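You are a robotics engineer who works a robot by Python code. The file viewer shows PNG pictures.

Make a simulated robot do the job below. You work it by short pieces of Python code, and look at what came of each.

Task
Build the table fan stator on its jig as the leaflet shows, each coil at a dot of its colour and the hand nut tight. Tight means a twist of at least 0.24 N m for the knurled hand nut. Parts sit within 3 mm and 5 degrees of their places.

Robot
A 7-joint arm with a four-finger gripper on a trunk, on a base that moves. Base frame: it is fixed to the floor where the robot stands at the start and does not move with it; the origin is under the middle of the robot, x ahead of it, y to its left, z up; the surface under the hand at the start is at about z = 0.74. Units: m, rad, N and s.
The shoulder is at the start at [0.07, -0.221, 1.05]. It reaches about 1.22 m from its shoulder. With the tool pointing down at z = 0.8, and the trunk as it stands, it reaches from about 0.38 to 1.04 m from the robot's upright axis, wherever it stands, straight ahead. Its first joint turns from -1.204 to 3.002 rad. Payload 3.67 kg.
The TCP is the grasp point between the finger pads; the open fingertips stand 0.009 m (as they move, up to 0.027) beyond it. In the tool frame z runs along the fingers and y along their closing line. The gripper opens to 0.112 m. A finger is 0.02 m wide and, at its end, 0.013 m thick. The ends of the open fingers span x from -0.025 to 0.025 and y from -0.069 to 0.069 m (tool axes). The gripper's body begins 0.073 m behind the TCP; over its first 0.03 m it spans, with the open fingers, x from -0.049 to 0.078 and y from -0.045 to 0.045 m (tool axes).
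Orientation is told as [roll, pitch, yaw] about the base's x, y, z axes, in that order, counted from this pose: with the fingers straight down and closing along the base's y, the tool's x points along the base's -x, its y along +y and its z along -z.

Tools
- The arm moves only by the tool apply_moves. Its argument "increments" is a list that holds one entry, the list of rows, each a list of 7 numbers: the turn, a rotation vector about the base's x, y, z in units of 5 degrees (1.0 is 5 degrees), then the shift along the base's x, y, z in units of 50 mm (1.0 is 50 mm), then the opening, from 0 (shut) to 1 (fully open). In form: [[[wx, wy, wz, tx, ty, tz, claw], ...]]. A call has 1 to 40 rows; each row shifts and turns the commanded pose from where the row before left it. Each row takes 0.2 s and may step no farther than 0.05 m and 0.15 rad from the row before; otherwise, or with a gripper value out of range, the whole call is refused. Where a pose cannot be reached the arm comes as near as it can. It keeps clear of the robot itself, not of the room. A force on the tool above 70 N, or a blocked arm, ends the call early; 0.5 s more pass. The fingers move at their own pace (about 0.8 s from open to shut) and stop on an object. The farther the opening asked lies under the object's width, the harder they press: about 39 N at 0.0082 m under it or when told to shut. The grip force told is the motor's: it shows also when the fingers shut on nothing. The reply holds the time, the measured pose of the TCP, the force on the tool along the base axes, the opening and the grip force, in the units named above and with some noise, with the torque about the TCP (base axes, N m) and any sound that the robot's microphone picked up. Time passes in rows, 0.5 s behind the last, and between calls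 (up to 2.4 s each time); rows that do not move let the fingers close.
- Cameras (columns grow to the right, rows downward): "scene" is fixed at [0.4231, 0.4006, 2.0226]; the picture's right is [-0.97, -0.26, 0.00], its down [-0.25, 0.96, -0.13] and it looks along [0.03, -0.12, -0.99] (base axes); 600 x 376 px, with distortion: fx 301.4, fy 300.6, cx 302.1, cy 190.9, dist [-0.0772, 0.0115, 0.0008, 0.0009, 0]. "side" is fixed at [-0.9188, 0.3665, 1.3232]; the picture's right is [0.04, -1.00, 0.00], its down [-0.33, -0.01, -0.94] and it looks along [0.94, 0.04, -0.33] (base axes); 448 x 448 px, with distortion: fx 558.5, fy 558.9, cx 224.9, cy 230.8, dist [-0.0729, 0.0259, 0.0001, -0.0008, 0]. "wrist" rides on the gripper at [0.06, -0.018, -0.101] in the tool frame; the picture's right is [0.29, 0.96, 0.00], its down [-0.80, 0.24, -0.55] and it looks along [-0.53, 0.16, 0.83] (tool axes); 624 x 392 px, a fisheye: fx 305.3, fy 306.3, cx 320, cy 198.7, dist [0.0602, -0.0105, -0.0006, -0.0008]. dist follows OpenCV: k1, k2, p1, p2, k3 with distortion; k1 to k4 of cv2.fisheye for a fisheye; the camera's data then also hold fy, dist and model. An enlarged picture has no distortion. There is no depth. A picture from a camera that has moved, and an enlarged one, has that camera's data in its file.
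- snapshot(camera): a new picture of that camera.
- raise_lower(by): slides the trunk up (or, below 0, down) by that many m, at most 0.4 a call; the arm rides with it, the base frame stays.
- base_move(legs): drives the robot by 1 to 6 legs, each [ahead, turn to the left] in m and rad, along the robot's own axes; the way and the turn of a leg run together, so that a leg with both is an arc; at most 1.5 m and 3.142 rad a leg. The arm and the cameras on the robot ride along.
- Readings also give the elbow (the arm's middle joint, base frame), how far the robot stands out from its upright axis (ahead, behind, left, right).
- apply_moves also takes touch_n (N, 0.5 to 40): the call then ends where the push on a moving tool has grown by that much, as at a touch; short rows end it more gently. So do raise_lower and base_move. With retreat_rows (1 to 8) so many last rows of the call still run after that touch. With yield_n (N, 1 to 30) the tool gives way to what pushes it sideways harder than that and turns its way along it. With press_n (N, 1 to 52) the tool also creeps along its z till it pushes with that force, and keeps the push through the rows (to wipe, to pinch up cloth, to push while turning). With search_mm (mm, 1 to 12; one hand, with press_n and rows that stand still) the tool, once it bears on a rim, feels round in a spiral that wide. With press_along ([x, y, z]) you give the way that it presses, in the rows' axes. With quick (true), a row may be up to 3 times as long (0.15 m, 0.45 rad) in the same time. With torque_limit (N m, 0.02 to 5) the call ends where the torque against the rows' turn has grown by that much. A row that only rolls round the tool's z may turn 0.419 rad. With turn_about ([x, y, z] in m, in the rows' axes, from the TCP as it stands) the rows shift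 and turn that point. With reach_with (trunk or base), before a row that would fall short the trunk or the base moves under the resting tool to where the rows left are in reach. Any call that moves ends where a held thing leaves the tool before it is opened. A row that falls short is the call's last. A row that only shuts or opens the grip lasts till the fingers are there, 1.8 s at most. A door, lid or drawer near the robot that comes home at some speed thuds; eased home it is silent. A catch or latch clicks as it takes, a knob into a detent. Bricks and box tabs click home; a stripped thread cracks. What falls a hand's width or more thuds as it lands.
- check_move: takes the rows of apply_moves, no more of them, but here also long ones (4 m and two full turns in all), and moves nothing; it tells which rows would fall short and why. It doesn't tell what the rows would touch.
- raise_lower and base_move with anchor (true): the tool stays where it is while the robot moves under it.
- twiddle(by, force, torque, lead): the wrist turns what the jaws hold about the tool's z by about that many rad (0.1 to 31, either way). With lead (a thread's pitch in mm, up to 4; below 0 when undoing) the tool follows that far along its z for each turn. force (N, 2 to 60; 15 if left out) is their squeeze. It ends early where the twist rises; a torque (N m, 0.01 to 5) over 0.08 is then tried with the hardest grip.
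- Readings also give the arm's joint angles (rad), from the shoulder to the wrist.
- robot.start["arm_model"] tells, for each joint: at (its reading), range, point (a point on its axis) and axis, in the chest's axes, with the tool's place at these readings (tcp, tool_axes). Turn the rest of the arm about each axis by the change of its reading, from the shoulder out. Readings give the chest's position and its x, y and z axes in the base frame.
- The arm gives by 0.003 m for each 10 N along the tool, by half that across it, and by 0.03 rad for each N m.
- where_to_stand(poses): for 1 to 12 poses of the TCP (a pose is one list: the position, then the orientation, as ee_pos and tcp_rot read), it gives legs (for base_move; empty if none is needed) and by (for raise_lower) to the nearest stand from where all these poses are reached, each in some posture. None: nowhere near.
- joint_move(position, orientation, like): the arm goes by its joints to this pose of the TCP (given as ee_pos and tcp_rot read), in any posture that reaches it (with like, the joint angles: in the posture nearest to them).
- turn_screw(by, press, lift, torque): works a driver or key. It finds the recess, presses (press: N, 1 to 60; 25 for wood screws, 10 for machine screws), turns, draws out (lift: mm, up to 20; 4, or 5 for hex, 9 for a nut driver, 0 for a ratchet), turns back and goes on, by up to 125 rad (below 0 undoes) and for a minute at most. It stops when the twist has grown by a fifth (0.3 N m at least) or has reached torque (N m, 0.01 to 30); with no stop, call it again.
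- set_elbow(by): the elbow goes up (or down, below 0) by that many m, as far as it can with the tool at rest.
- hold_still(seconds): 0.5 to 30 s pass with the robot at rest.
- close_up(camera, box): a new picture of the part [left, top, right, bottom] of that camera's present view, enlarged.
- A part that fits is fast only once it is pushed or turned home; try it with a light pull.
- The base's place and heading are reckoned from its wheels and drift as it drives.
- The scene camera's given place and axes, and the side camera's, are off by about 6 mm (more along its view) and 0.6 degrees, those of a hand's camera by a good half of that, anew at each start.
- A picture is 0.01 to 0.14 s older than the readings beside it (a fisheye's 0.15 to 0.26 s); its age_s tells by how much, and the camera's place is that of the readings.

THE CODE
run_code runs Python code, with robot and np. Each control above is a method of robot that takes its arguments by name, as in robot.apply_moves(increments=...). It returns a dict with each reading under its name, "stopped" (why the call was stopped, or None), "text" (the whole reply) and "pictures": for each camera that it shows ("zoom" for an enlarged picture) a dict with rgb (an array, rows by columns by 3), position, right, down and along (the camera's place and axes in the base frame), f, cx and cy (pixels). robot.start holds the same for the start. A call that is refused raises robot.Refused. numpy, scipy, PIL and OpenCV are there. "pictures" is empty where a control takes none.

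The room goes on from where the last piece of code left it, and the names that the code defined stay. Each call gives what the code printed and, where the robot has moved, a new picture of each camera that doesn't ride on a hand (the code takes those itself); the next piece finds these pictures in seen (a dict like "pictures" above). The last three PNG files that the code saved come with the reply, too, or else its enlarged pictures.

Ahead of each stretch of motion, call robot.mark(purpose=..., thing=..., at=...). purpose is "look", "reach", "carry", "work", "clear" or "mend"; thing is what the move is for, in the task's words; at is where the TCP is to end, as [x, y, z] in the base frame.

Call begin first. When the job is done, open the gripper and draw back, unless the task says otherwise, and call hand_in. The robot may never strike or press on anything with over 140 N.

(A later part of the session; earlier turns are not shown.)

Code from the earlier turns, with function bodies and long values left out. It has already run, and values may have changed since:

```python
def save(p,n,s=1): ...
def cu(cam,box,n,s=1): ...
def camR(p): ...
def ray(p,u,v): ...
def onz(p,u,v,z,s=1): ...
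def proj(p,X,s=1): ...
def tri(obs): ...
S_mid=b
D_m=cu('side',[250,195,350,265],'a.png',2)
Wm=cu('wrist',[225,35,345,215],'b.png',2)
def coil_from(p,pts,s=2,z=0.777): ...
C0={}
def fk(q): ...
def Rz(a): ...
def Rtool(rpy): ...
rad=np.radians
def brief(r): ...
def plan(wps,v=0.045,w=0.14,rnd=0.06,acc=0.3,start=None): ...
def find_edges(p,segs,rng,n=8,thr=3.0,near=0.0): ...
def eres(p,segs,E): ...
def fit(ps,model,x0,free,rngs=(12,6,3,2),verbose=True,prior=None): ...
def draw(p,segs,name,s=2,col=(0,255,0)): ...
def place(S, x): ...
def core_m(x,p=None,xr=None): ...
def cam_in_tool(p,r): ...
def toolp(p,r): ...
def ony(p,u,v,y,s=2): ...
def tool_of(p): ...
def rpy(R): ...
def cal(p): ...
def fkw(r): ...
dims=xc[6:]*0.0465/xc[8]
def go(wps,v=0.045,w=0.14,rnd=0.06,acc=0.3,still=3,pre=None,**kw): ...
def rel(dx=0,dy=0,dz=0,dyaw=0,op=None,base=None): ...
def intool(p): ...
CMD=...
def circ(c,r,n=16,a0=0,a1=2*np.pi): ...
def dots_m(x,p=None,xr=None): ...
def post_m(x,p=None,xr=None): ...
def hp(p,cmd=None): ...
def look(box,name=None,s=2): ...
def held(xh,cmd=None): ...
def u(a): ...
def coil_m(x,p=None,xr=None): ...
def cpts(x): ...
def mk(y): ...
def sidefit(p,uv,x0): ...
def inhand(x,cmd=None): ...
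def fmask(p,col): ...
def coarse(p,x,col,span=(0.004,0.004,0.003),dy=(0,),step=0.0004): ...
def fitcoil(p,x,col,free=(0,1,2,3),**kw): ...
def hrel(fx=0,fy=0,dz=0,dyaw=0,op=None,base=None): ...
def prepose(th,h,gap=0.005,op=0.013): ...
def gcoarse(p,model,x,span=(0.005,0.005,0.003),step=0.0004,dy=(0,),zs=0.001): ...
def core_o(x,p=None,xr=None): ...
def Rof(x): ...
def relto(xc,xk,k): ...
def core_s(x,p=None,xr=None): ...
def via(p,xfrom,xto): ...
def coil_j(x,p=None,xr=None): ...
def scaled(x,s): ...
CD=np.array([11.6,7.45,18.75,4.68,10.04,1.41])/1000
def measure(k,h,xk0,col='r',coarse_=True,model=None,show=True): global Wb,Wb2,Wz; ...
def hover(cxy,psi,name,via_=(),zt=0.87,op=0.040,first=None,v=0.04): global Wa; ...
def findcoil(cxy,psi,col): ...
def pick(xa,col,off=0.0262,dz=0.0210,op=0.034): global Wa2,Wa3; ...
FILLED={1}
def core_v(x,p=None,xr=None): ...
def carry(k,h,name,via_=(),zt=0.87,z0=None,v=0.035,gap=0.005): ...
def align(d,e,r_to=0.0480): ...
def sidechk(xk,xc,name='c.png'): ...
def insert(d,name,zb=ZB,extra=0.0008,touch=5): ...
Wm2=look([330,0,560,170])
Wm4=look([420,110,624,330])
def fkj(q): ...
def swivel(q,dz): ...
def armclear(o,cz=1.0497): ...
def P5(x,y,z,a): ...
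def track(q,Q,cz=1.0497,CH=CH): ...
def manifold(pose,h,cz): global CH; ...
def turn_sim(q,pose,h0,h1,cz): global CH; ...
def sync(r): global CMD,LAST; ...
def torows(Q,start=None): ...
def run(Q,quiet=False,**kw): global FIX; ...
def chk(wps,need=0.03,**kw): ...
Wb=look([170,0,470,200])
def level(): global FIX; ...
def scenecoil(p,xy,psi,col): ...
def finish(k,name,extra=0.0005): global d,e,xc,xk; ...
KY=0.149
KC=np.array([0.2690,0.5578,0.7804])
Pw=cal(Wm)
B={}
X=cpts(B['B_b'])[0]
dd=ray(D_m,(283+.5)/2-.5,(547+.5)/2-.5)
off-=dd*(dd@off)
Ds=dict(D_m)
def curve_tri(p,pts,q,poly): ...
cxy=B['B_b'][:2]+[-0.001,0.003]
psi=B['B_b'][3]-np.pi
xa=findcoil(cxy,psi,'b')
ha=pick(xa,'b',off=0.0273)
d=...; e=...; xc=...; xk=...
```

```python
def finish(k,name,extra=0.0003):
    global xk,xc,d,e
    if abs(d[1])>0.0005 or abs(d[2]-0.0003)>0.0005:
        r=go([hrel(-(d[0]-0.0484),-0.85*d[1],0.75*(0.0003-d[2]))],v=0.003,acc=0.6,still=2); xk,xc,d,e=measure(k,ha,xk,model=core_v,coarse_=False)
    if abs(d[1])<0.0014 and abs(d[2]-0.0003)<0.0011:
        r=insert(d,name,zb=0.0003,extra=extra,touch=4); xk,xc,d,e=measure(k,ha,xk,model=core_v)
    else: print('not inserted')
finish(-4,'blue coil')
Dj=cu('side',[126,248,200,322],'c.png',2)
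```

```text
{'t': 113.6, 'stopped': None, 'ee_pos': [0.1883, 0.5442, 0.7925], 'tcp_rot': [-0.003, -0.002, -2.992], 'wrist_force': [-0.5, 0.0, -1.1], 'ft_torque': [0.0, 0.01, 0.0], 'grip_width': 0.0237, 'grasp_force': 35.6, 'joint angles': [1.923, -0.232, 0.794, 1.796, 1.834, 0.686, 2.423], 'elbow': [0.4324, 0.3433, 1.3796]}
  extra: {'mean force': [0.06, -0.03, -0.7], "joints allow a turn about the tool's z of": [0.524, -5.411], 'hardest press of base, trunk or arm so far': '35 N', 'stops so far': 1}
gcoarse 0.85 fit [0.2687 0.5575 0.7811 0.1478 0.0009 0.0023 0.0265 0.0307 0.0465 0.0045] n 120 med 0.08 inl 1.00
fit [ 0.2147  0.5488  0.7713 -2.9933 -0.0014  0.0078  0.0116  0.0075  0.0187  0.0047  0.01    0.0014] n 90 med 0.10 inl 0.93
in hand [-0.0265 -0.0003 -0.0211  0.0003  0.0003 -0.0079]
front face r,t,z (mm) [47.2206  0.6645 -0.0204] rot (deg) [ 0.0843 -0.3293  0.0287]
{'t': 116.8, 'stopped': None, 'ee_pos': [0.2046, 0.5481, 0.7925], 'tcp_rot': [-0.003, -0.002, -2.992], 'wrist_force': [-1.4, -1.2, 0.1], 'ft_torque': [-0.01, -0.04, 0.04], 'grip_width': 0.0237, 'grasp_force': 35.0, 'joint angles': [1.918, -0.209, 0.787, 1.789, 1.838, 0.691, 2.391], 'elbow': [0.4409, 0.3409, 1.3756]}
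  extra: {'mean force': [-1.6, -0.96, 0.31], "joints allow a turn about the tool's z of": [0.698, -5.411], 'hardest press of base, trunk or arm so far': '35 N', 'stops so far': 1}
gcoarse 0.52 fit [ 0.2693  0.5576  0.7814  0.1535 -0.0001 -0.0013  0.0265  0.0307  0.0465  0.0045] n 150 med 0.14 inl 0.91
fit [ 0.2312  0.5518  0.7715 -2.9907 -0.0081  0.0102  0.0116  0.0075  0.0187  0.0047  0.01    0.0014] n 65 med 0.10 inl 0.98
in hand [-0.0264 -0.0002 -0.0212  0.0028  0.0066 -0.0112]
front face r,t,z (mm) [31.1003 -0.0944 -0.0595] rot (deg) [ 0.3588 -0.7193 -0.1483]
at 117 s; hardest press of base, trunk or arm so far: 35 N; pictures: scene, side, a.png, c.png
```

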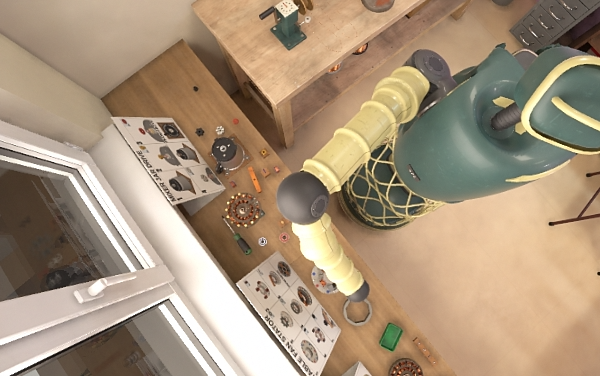

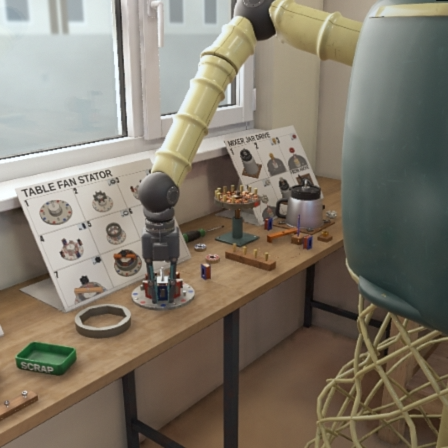

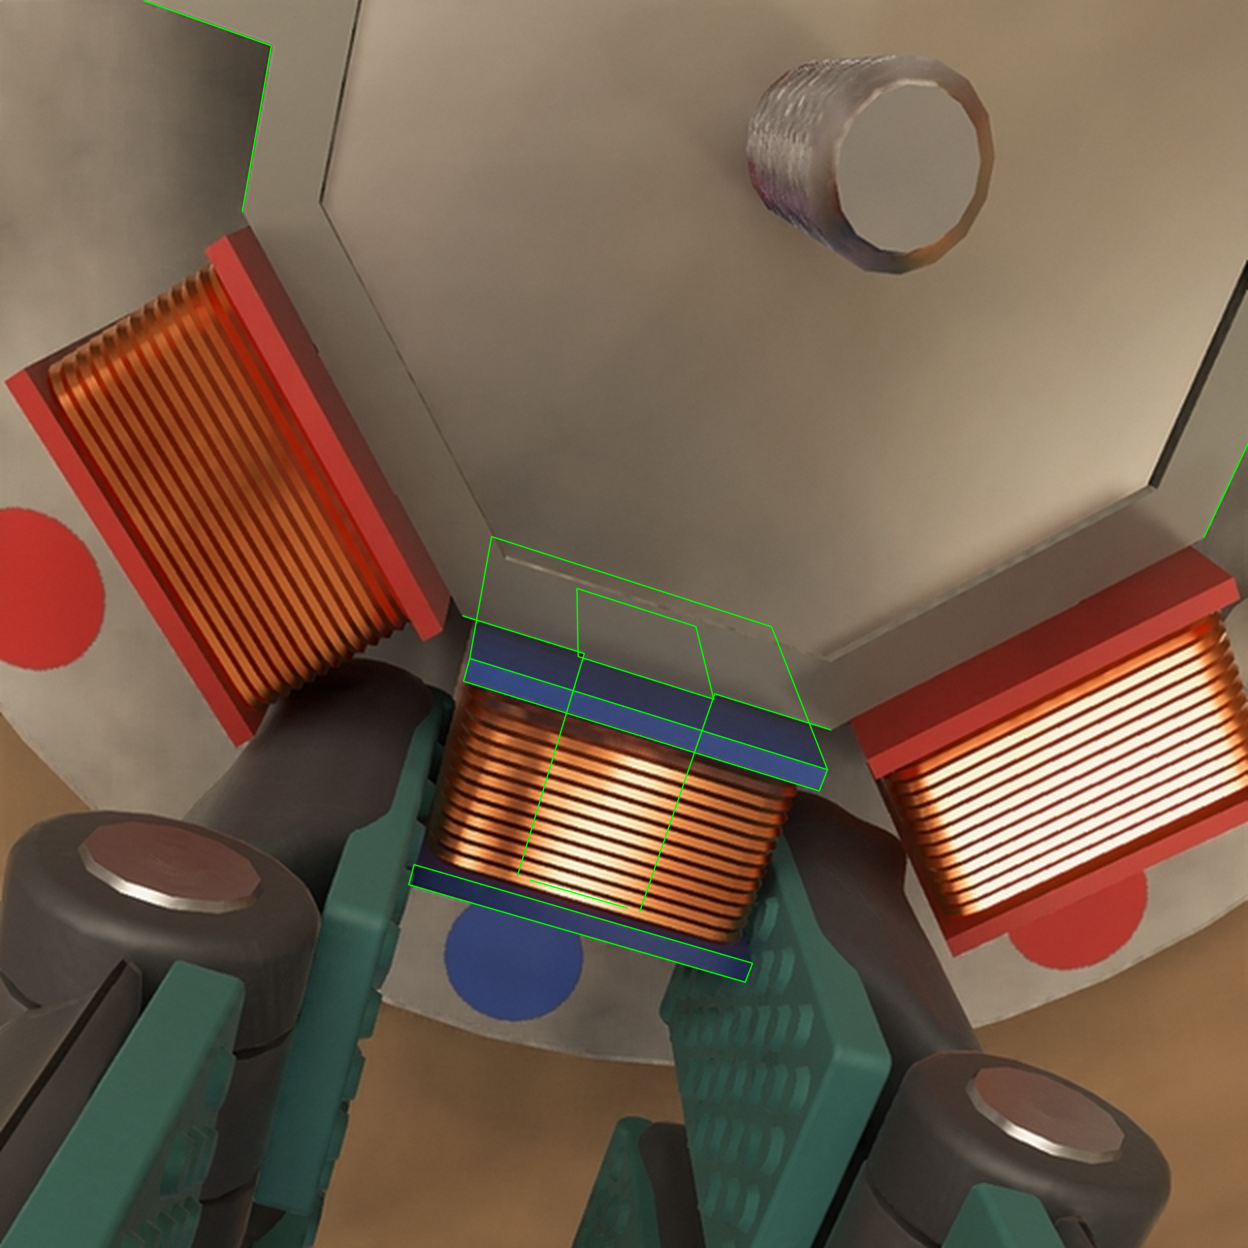

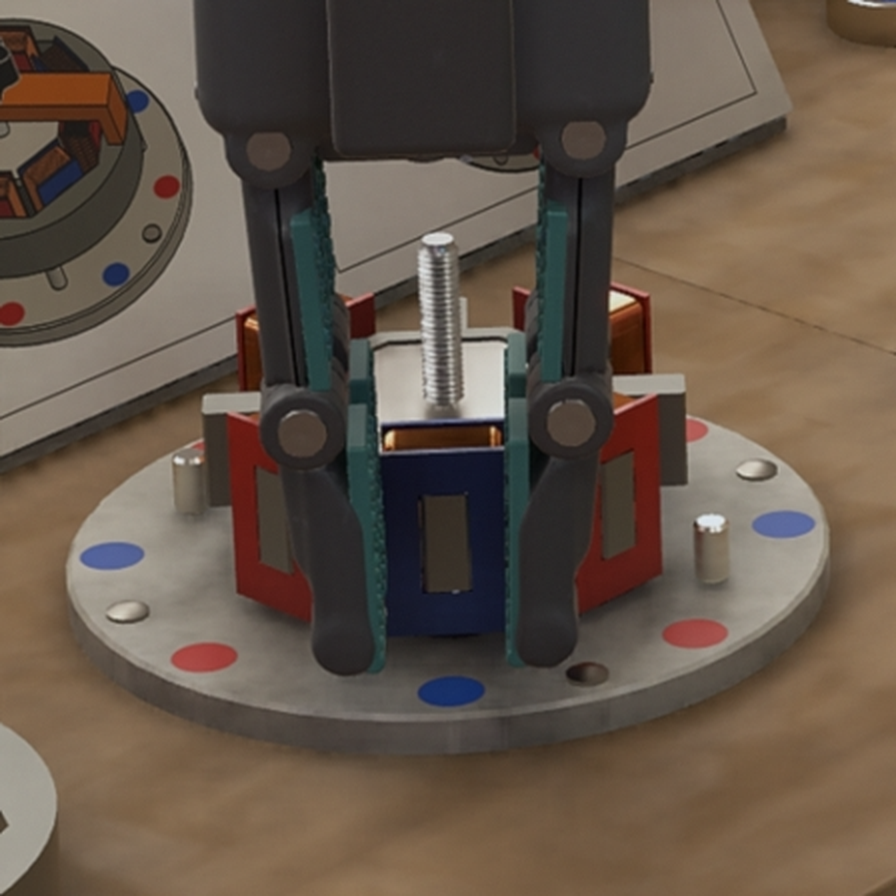

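```python
def release(name,push=0.0):
    if push>0: run(np.array([hrel(-push),hrel(-push)]))
    robot.mark(purpose='clear',thing=name,at=[CMD[0],CMD[1],0.88])
    r=run(np.array([rel(op=0.0285)])); return [hrel(0.003,0,0.02),hrel(0.004,0,0.085)]
FILLED.add(-4); KY=0.152; KC=np.array([0.2692,0.5575,0.7810])
first=release('blue coil',0.0005)
look([240,10,420,190],'c.png')
cxy=B['B_c'][:2]+[-0.0015,0.0045]; psi=B['B_c'][3]-np.pi
hover(cxy,psi,('blue coil','blue coil'),first=first,via_=[[0.52,0.35,0.955,rad(-145),0.033]],op=0.036,v=0.042)
xa=findcoil(cxy,psi,'b')
Dj=cu('side',[200,130,340,260],'c.png',2)
```

```text
{'t': 117.4, 'stopped': None, 'ee_pos': [0.2049, 0.5482, 0.7925], 'tcp_rot': [-0.003, -0.002, -2.99], 'wrist_force': [-5.1, -0.9, 0.3], 'ft_torque': [-0.01, 0.04, 0.05], 'grip_width': 0.0237, 'grasp_force': 35.4, 'joint angles': [1.918, -0.208, 0.787, 1.789, 1.838, 0.691, 2.389], 'elbow': [0.4409, 0.3409, 1.3756]}
  extra: {"joints allow a turn about the tool's z of": [0.698, -5.411], 'hardest press of base, trunk or arm so far': '35 N', 'stops so far': 1}
{'t': 118.2, 'stopped': None, 'ee_pos': [0.2041, 0.5484, 0.7927], 'tcp_rot': [-0.003, -0.004, -2.99], 'wrist_force': [-5.9, -1.1, 1.4], 'ft_torque': [0.04, 0.03, 0.04], 'grip_width': 0.0276, 'grasp_force': 0.2, 'joint angles': [1.916, -0.208, 0.789, 1.789, 1.84, 0.691, 2.386], 'elbow': [0.445, 0.3388, 1.3774]}
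  extra: {'mean force': [-5.22, -0.5, 0.75], "joints allow a turn about the tool's z of": [0.698, -5.411], 'hardest press of base, trunk or arm so far': '35 N', 'stops so far': 1}
23 rows: every row is in reach | winder clearance 0.184 elbow end [ 0.7143 -0.0912  1.3545] min z 1.35 max nd 0.53 lim [0.75 0.2  1.69 0.39 0.95 0.99 0.62]
{'t': 123.5, 'stopped': None, 'ee_pos': [0.7526, 0.2737, 0.8196], 'tcp_rot': [-0.002, -0.002, -2.25], 'wrist_force': [0.6, -0.1, 0.9], 'ft_torque': [-0.01, -0.01, -0.02], 'grip_width': 0.0344, 'grasp_force': 0.1, 'joint angles': [1.991, 0.794, 0.559, 1.778, 1.778, 0.843, 0.67], 'elbow': [0.7143, -0.0861, 1.3555]}
  extra: {'mean force': [0.23, 0.31, -0.04], "joints allow a turn about the tool's z of": [2.967, -3.665], 'hardest press of base, trunk or arm so far': '35 N', 'stops so far': 1}
coarse 0.61 fit [ 0.7646  0.2951  0.7635 -2.2335  0.      0.      0.0116  0.0075  0.0187  0.0047  0.01    0.0014] n 99 med 0.08 inl 1.00
at 124 s; hardest press of base, trunk or arm so far: 35 N; pictures: scene, side, b.png, a.png, c.png
```

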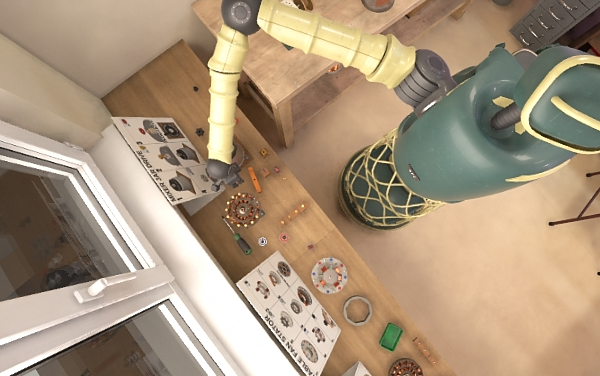

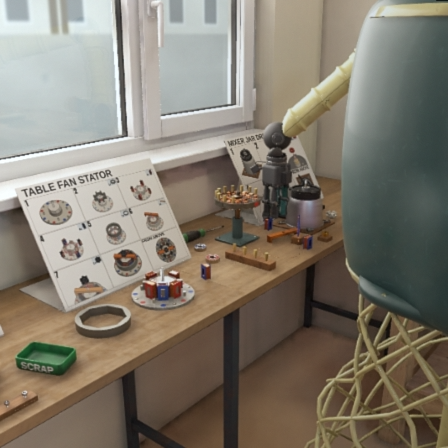

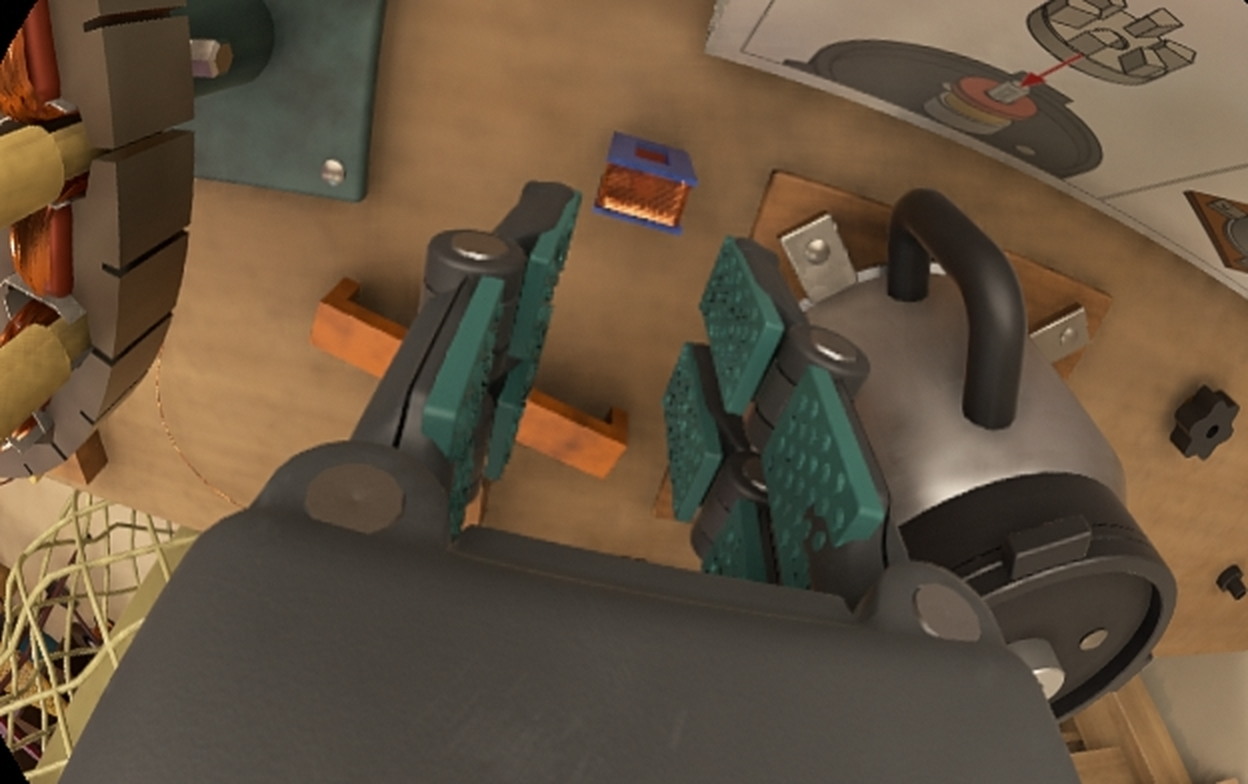

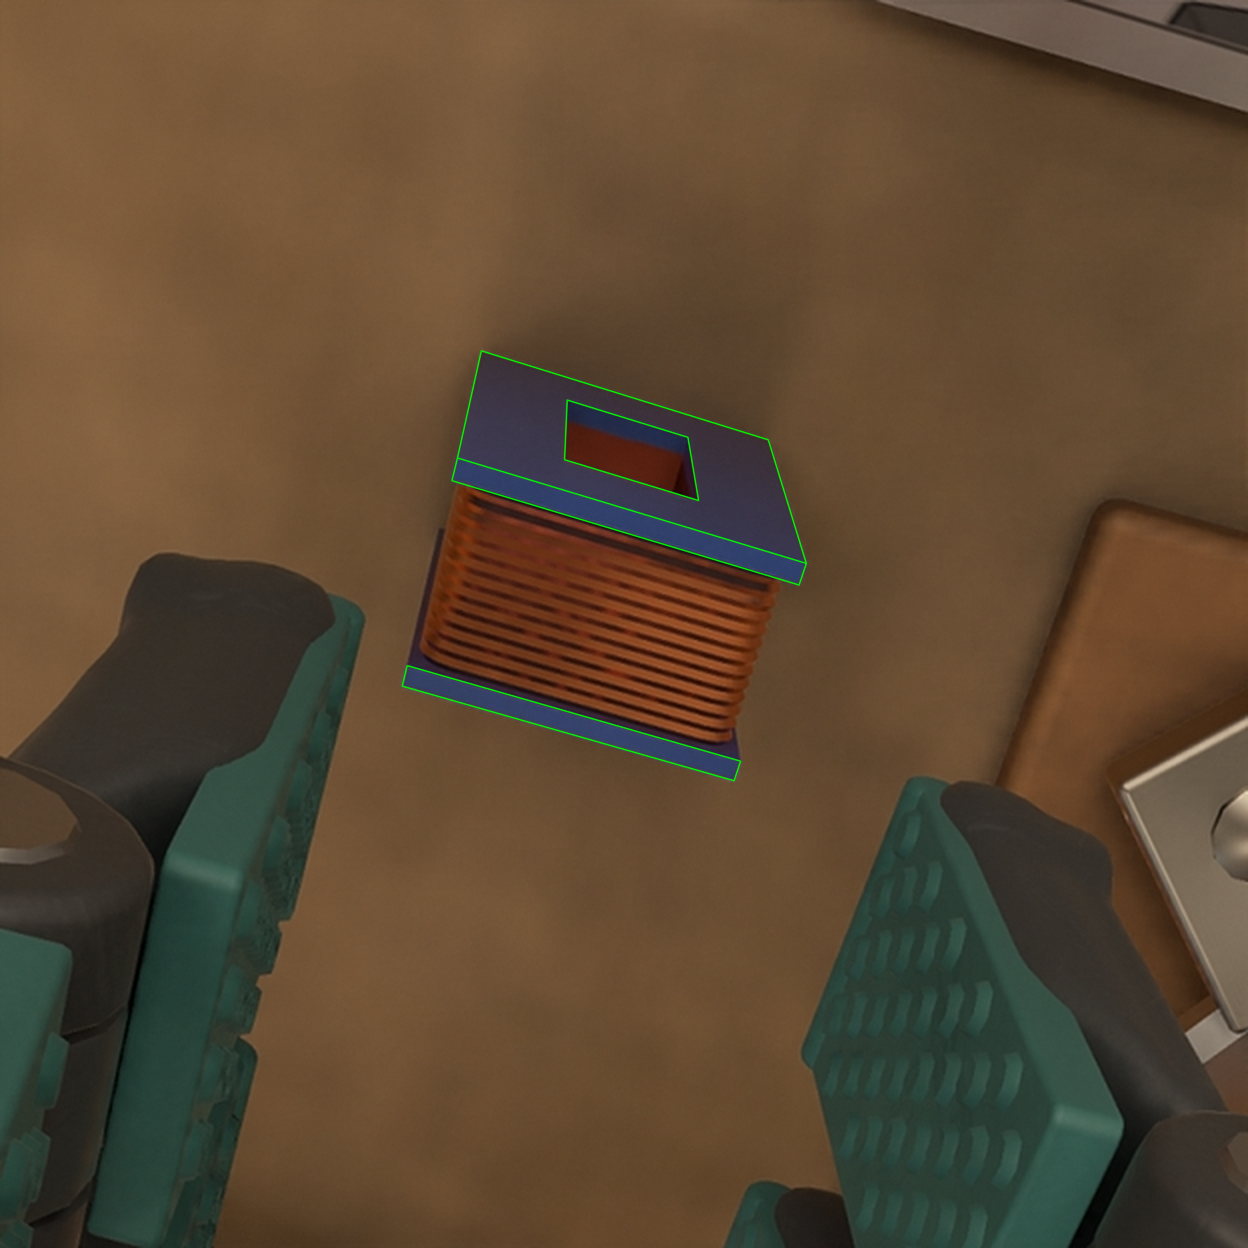

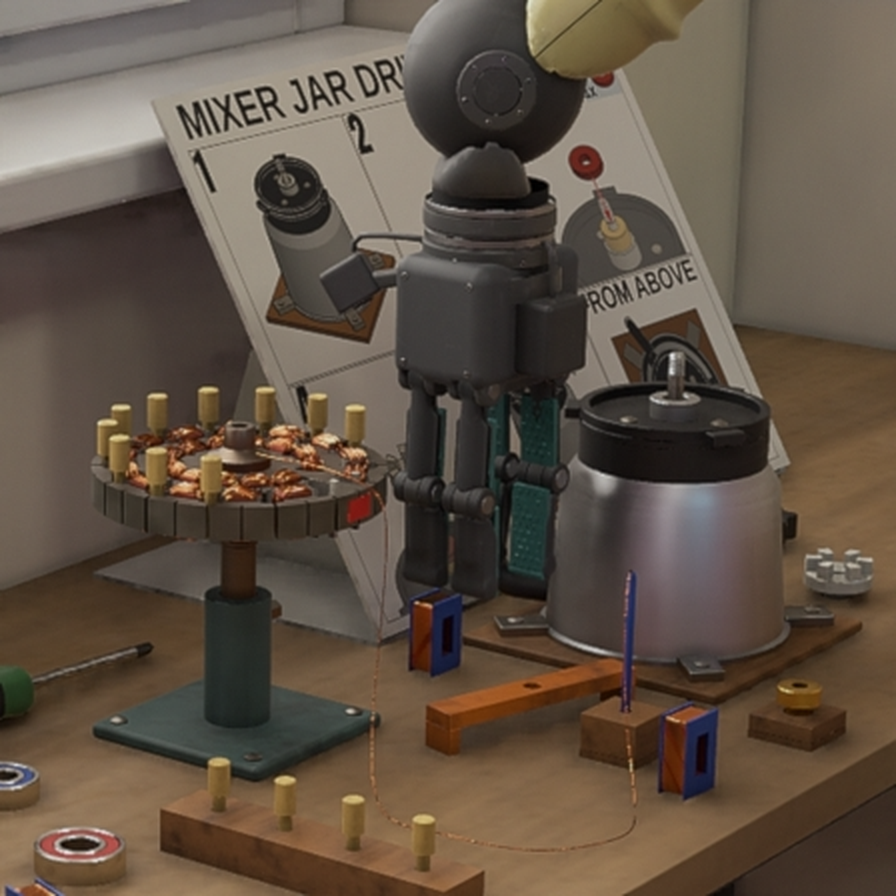

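```python
Dj=cu('side',[126,248,200,322],'c.png',2)
Wbar0=look([140,120,330,260])
ha=pick(xa,'b',off=0.0278,op=0.036)
if ha is not None and abs(ha[3])<0.03:
    r=carry(-2,ha,'blue coil',via_=[[0.55,0.33,0.955,rad(-112),0.013]],zt=0.865,z0=0.955,v=0.04,gap=0.0045)
    if r and not r['stopped']:
        xk,xc,d,e=measure(-2,ha,np.r_[KC,KY,0,0,dims],model=core_v); print(CMD); draw(Wb,core_v(xk),'b.png')
```

```text
{'t': 125.2, 'stopped': None, 'ee_pos': [0.7463, 0.2742, 0.783], 'tcp_rot': [-0.003, -0.003, -2.235], 'wrist_force': [-0.2, 0.8, 0.0], 'ft_torque': [0.03, 0.03, 0.01], 'grip_width': 0.0344, 'grasp_force': 0.0, 'joint angles': [1.934, 0.775, 0.552, 1.763, 1.749, 0.794, 0.682], 'elbow': [0.7175, -0.0714, 1.3354]}
  extra: {'mean force': [0.29, -0.06, 0.34], "joints allow a turn about the tool's z of": [2.967, -3.665], 'hardest press of base, trunk or arm so far': '35 N', 'stops so far': 1}
coarse 0.68 fit [ 0.7665  0.2951  0.7619 -2.2314  0.      0.      0.0116  0.0075  0.0187  0.0047  0.01    0.0014] n 106 med 0.12 inl 0.98
[-0.0289  0.0016 -0.0225  0.002   0.      0.    ]
{'t': 126.0, 'stopped': None, 'ee_pos': [0.7488, 0.2738, 0.7829], 'tcp_rot': [-0.005, -0.003, -2.235], 'wrist_force': [-0.1, -0.5, 0.5], 'ft_torque': [0.03, -0.01, 0.0], 'grip_width': 0.0235, 'grasp_force': 35.4, 'joint angles': [1.932, 0.775, 0.553, 1.756, 1.752, 0.794, 0.675], 'elbow': [0.7177, -0.0764, 1.3369]}
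  extra: {'mean force': [0.21, 0.12, 1.04], "joints allow a turn about the tool's z of": [2.967, -3.665], 'hardest press of base, trunk or arm so far': '35 N', 'stops so far': 1}
coarse 0.71 fit [ 0.7664  0.2953  0.7622 -2.2421 -0.0015 -0.0015  0.0116  0.0075  0.0187  0.0047  0.01    0.0014] n 109 med 0.09 inl 0.98
held [-0.028  -0.0002 -0.0223 -0.0087  0.0021 -0.0003]
22 rows: every row is in reach | winder clearance 0.180 elbow end [0.559  0.2645 1.3505] min z 1.34 max nd 0.54 lim [0.76 0.46 1.69 0.38 1.   0.99 2.13]
{'t': 131.1, 'stopped': None, 'ee_pos': [0.281, 0.4733, 0.7928], 'tcp_rot': [-0.002, 0.002, -1.409], 'wrist_force': [-0.1, 0.5, -0.2], 'ft_torque': [-0.03, -0.02, 0.02], 'grip_width': 0.0235, 'grasp_force': 34.9, 'joint angles': [1.85, 0.052, 0.824, 1.963, 1.581, 0.794, 0.876], 'elbow': [0.5568, 0.2676, 1.3473]}
  extra: {'mean force': [0.14, 0.45, -0.18], "joints allow a turn about the tool's z of": [2.269, -3.84], 'hardest press of base, trunk or arm so far': '35 N', 'stops so far': 1}
gcoarse 0.73 fit [ 0.2705  0.5566  0.7819  0.1677 -0.      0.0035  0.0265  0.0307  0.0465  0.0045] n 98 med 0.06 inl 1.00
fit [ 0.2781  0.4998  0.7716 -1.4189  0.0058 -0.0024  0.0116  0.0075  0.0187  0.0047  0.01    0.0014] n 98 med 0.07 inl 1.00
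in hand [-0.0281 -0.0002 -0.0222 -0.0088  0.0033  0.0053]
front face r,t,z (mm) [49.8217 -1.8668 -0.3868] rot (deg) [ 0.3863  0.2746 -0.9083]
[ 0.2828  0.4722  0.7938 -1.4101  0.013 ]
at 131 s; hardest press of base, trunk or arm so far: 35 N; pictures: scene, side, c.png, a.png, b.png
```

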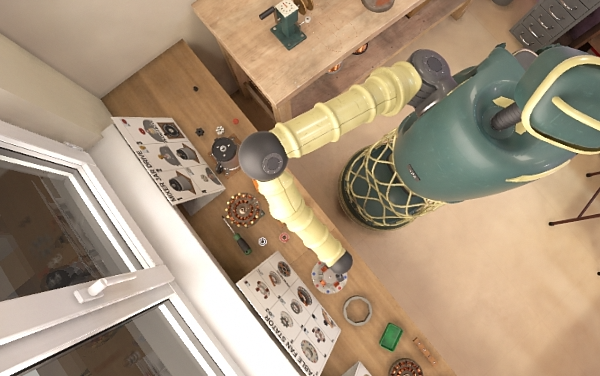

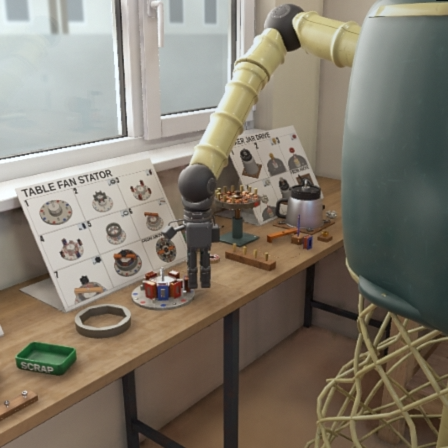

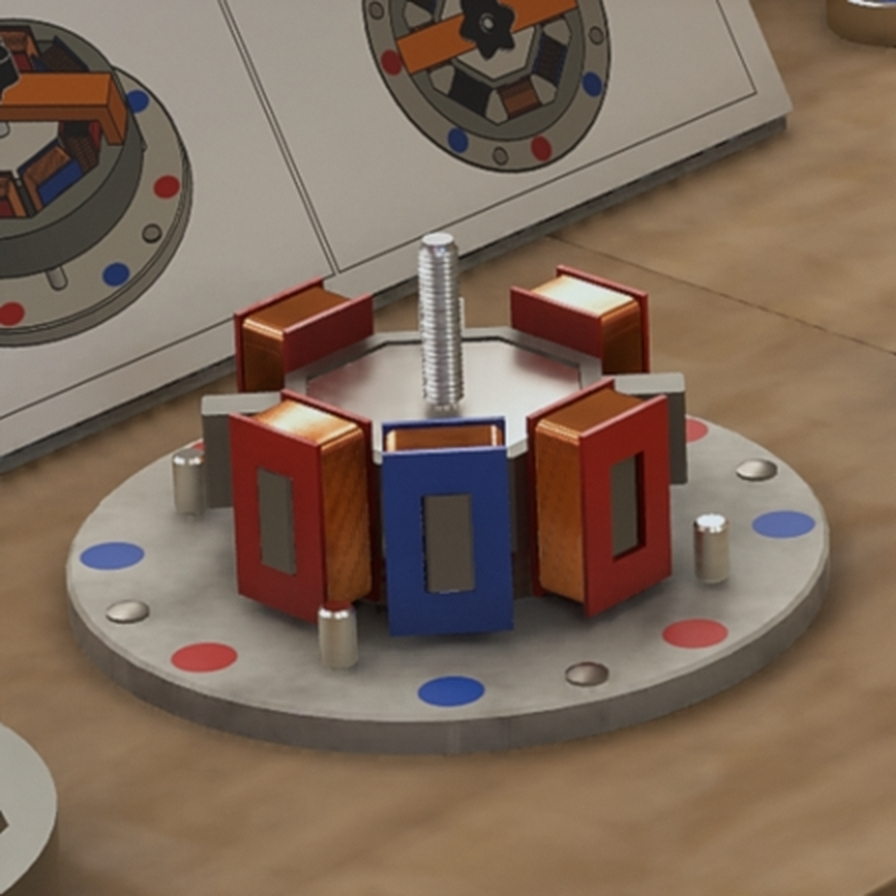

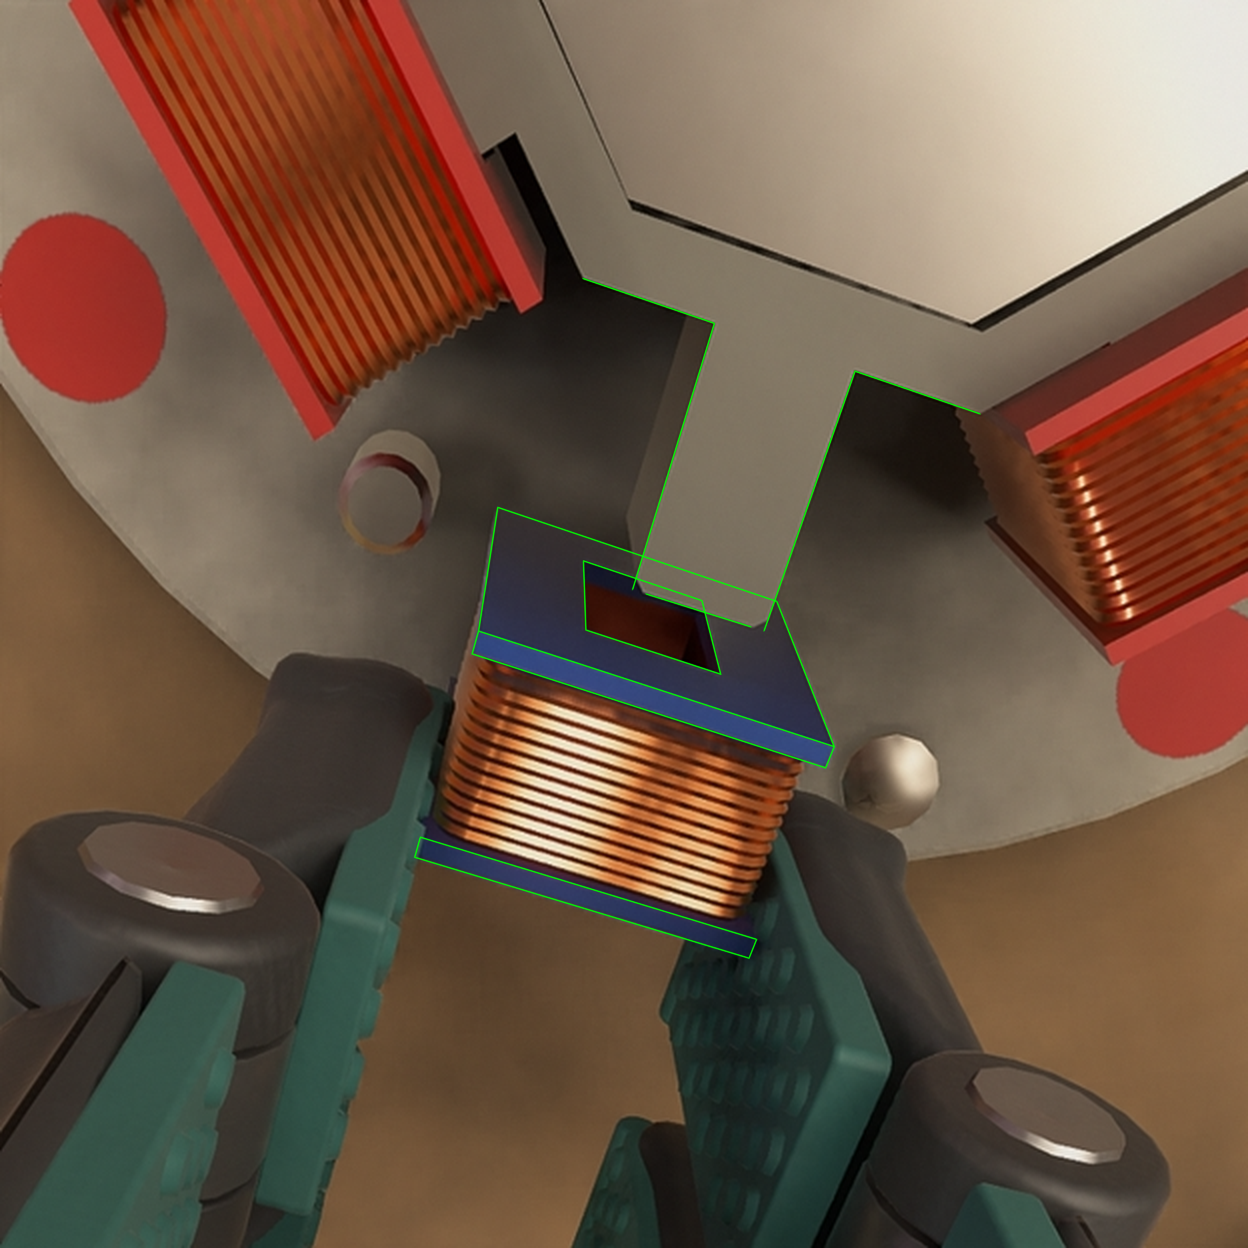

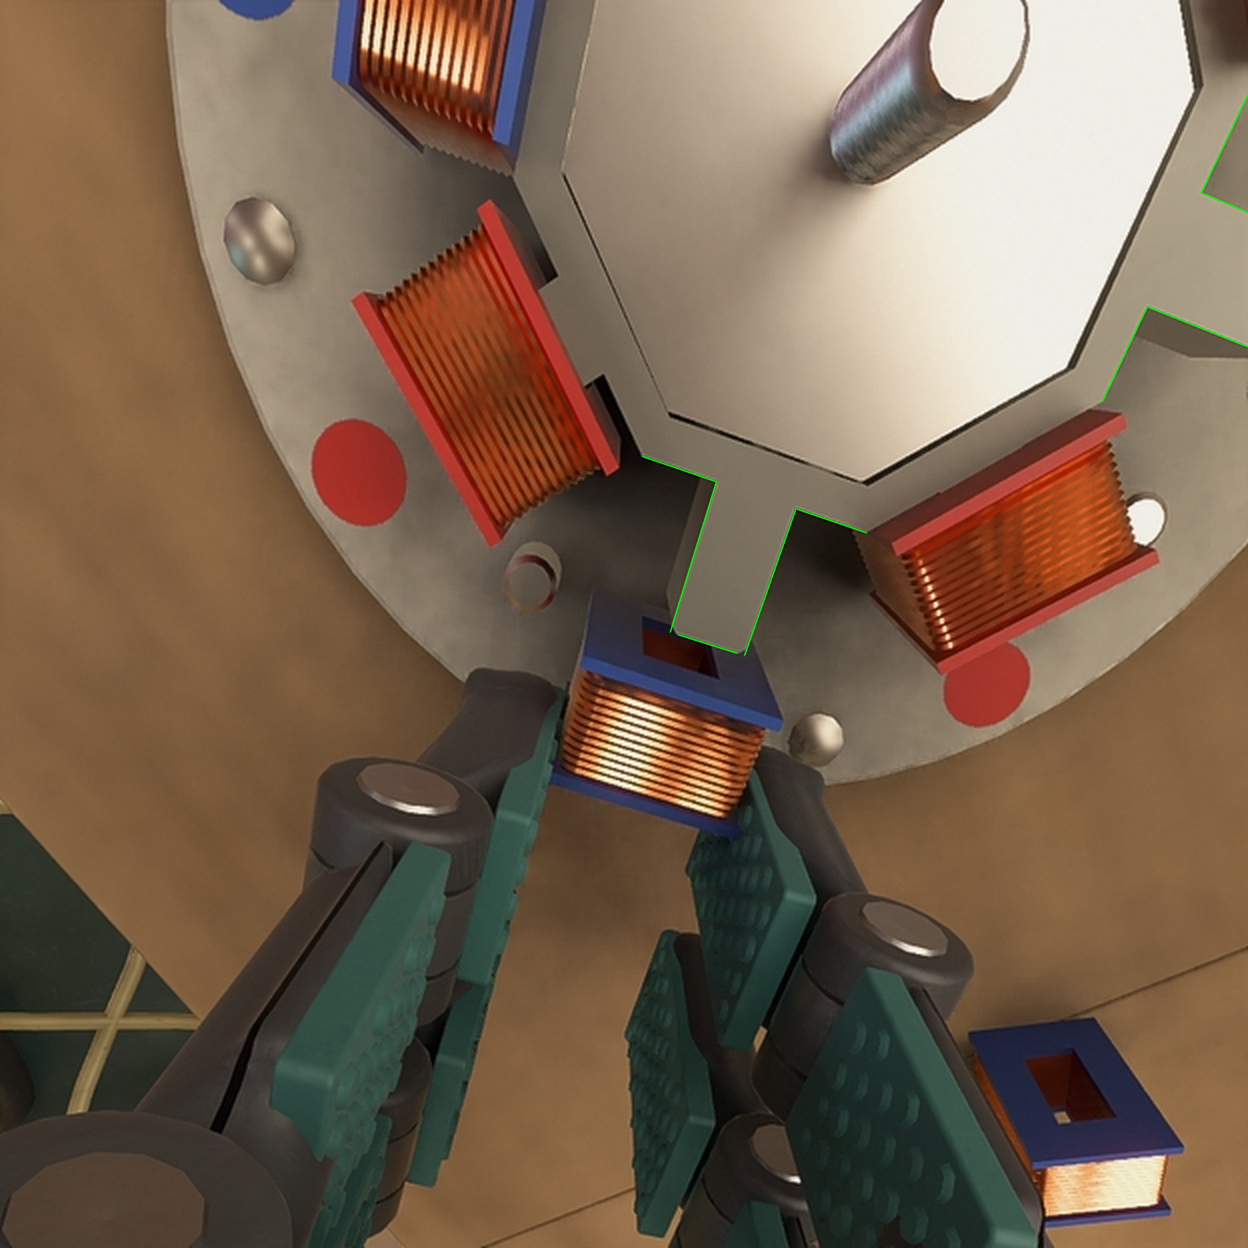

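```python
r=go([hrel(-(d[0]-0.0488),-0.75*d[1]+0.008*0.0355,0.6*(0.0003-d[2]),0.008)],v=0.003,acc=0.6,still=2)
xk,xc,d,e=measure(-2,ha,xk,model=core_v,coarse_=False)
if abs(d[1])<0.0012 and abs(d[2]-0.0003)<0.001:
    r=insert(d,'blue coil',zb=0.0002,extra=0.0003,touch=4); xk,xc,d,e=measure(-2,ha,xk,model=core_v)
```

```text
{'t': 132.0, 'stopped': None, 'ee_pos': [0.2829, 0.4732, 0.7928], 'tcp_rot': [-0.001, 0.002, -1.402], 'wrist_force': [0.1, 0.0, 0.5], 'ft_torque': [-0.01, 0.03, 0.01], 'grip_width': 0.0235, 'grasp_force': 34.5, 'joint angles': [1.85, 0.054, 0.824, 1.962, 1.585, 0.796, 0.862], 'elbow': [0.5589, 0.2627, 1.3509]}
  extra: {'mean force': [0.44, 0.19, -0.68], "joints allow a turn about the tool's z of": [2.443, -3.84], 'hardest press of base, trunk or arm so far': '35 N', 'stops so far': 1}
gcoarse 0.94 fit [ 0.2699  0.5573  0.7816  0.1673 -0.0002  0.0002  0.0265  0.0307  0.0465  0.0045] n 102 med 0.06 inl 1.00
fit [ 0.2794  0.5011  0.772  -1.411   0.0066 -0.0032  0.0116  0.0075  0.0187  0.0047  0.01    0.0014] n 95 med 0.09 inl 0.99
in hand [-0.0281 -0.0002 -0.0222 -0.0089  0.0043  0.0059]
front face r,t,z (mm) [49.5763  0.0136  0.3739] rot (deg) [ 0.2567  0.348  -0.432 ]
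{'t': 133.6, 'stopped': "stopped in row 5: the force on the tool changed by as much as was asked; the commanded pose now lies on the row's line, as far along as the tool got", 'ee_pos': [0.2826, 0.4793, 0.7925], 'tcp_rot': [-0.001, 0.002, -1.4], 'wrist_force': [-1.1, -0.2, 0.3], 'ft_torque': [-0.02, 0.03, 0.03], 'grip_width': 0.0235, 'grasp_force': 35.0, 'joint angles': [1.847, 0.051, 0.827, 1.946, 1.595, 0.799, 0.85], 'elbow': [0.5566, 0.2659, 1.3483]}
  extra: {"joints allow a turn about the tool's z of": [2.094, -3.84], 'hardest press of base, trunk or arm so far': '35 N', 'stops so far': 1, 'stopped in row 5': "the force on the tool changed by as much as was asked; the commanded pose now lies on the row's line, as far along as the tool got"}
gcoarse 0.81 fit [ 0.2688  0.5571  0.7802  0.1703 -0.0002  0.0005  0.0265  0.0307  0.0465  0.0045] n 90 med 0.06 inl 1.00
fit [ 0.2776  0.5069  0.7703 -1.4078  0.0095 -0.0006  0.0116  0.0075  0.0187  0.0047  0.01    0.0014] n 86 med 0.13 inl 0.98
in hand [-0.0281 -0.0002 -0.0222 -0.0078  0.0022  0.0092]
front face r,t,z (mm) [43.5004  0.2742  0.0345] rot (deg) [ 0.1531  0.5378 -0.4232]
at 134 s; hardest press of base, trunk or arm so far: 35 N; pictures: scene, side, a.png
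```

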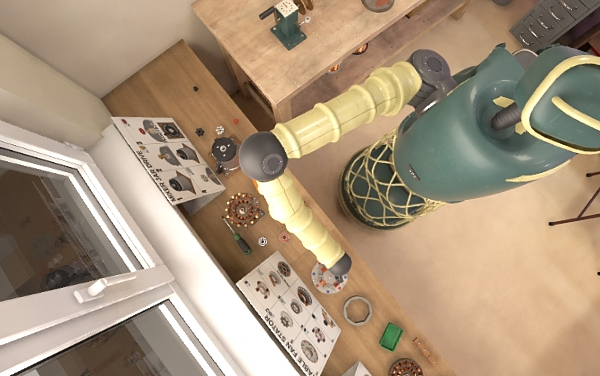

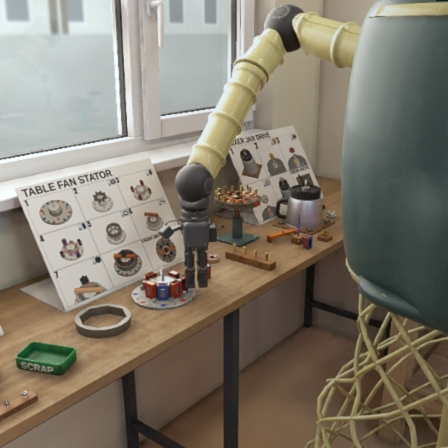

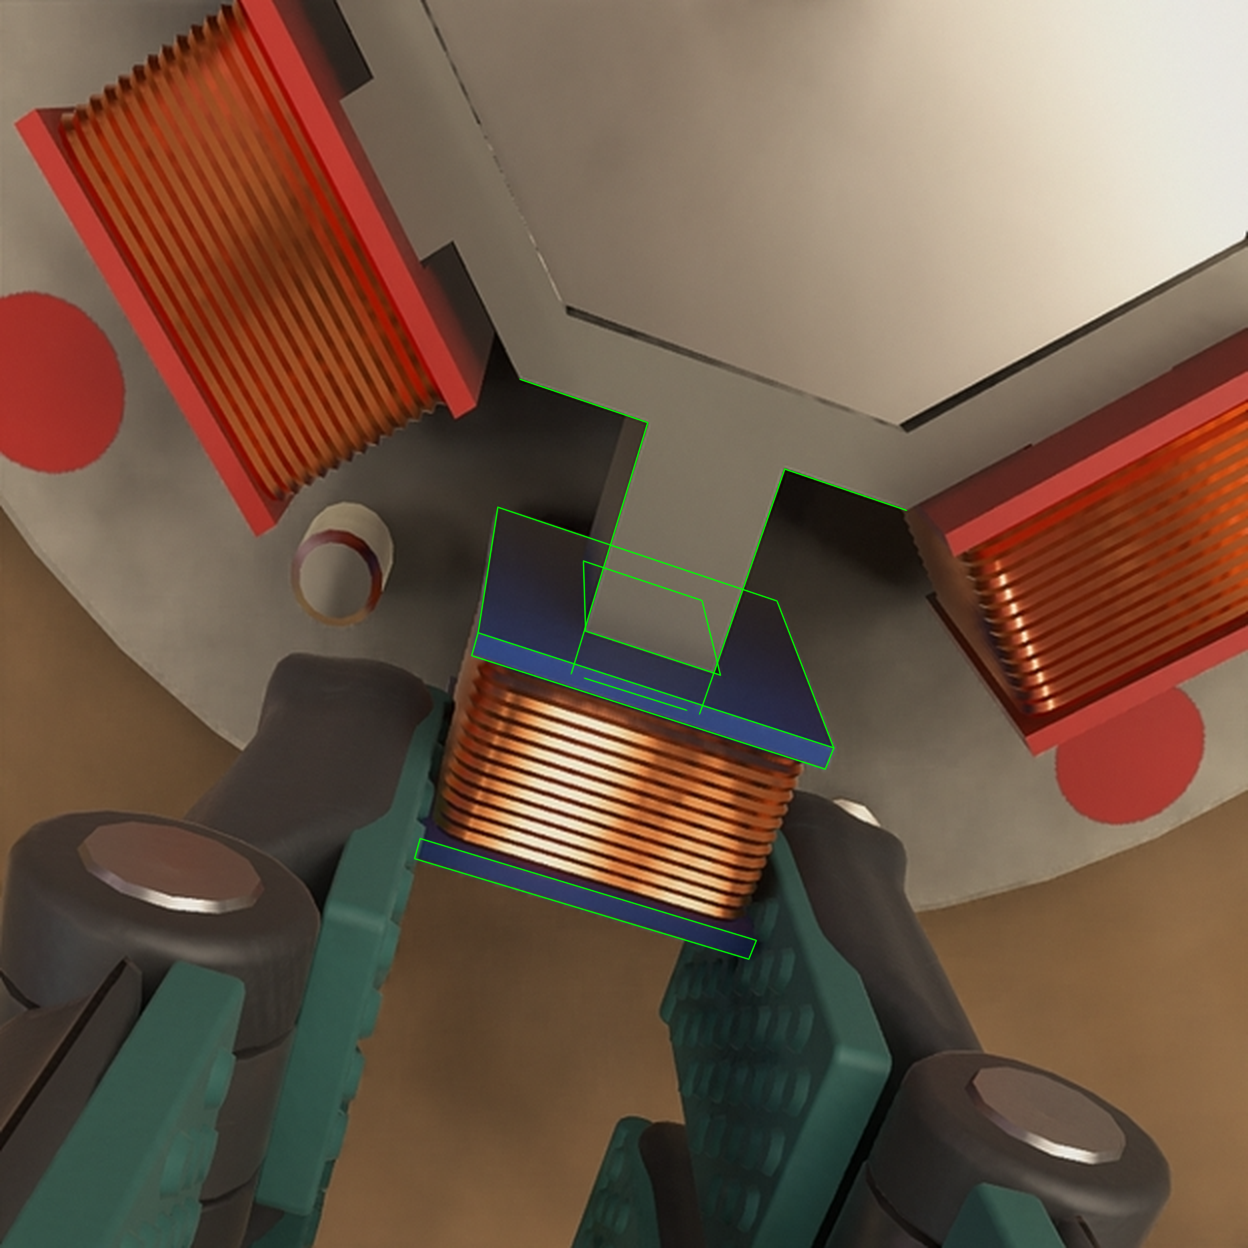

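```python
r=go([hrel(-(d[0]-0.0306+0.0003),-0.0005,0.0001)],v=0.002,acc=0.4,still=2,touch_n=5)
xk,xc,d,e=measure(-2,ha,xk,model=core_v)
```

```text
{'t': 136.0, 'stopped': None, 'ee_pos': [0.2785, 0.4918, 0.7922], 'tcp_rot': [-0.001, 0.002, -1.402], 'wrist_force': [0.5, -1.0, 0.6], 'ft_torque': [0.02, -0.01, -0.01], 'grip_width': 0.0235, 'grasp_force': 34.7, 'joint angles': [1.84, 0.037, 0.838, 1.918, 1.614, 0.808, 0.833], 'elbow': [0.552, 0.2687, 1.343]}
  extra: {'mean force': [0.52, -0.4, 0.43], "joints allow a turn about the tool's z of": [2.443, -3.84], 'hardest press of base, trunk or arm so far': '35 N', 'stops so far': 1}
gcoarse 0.55 fit [ 0.2696  0.5572  0.7783  0.1753  0.0329 -0.0176  0.0265  0.0307  0.0465  0.0045] n 107 med 0.21 inl 0.88
fit [ 0.2751  0.5198  0.7703 -1.4064  0.0086 -0.0101  0.0116  0.0075  0.0187  0.0047  0.01    0.0014] n 59 med 0.09 inl 1.00
in hand [-0.028  -0.     -0.0223 -0.0064  0.0114  0.0067]
front face r,t,z (mm) [30.5565 -1.2062  2.8505] rot (deg) [-0.6594 -1.302  -0.6229]
at 136 s; hardest press of base, trunk or arm so far: 35 N; pictures: scene, side, a.png
```

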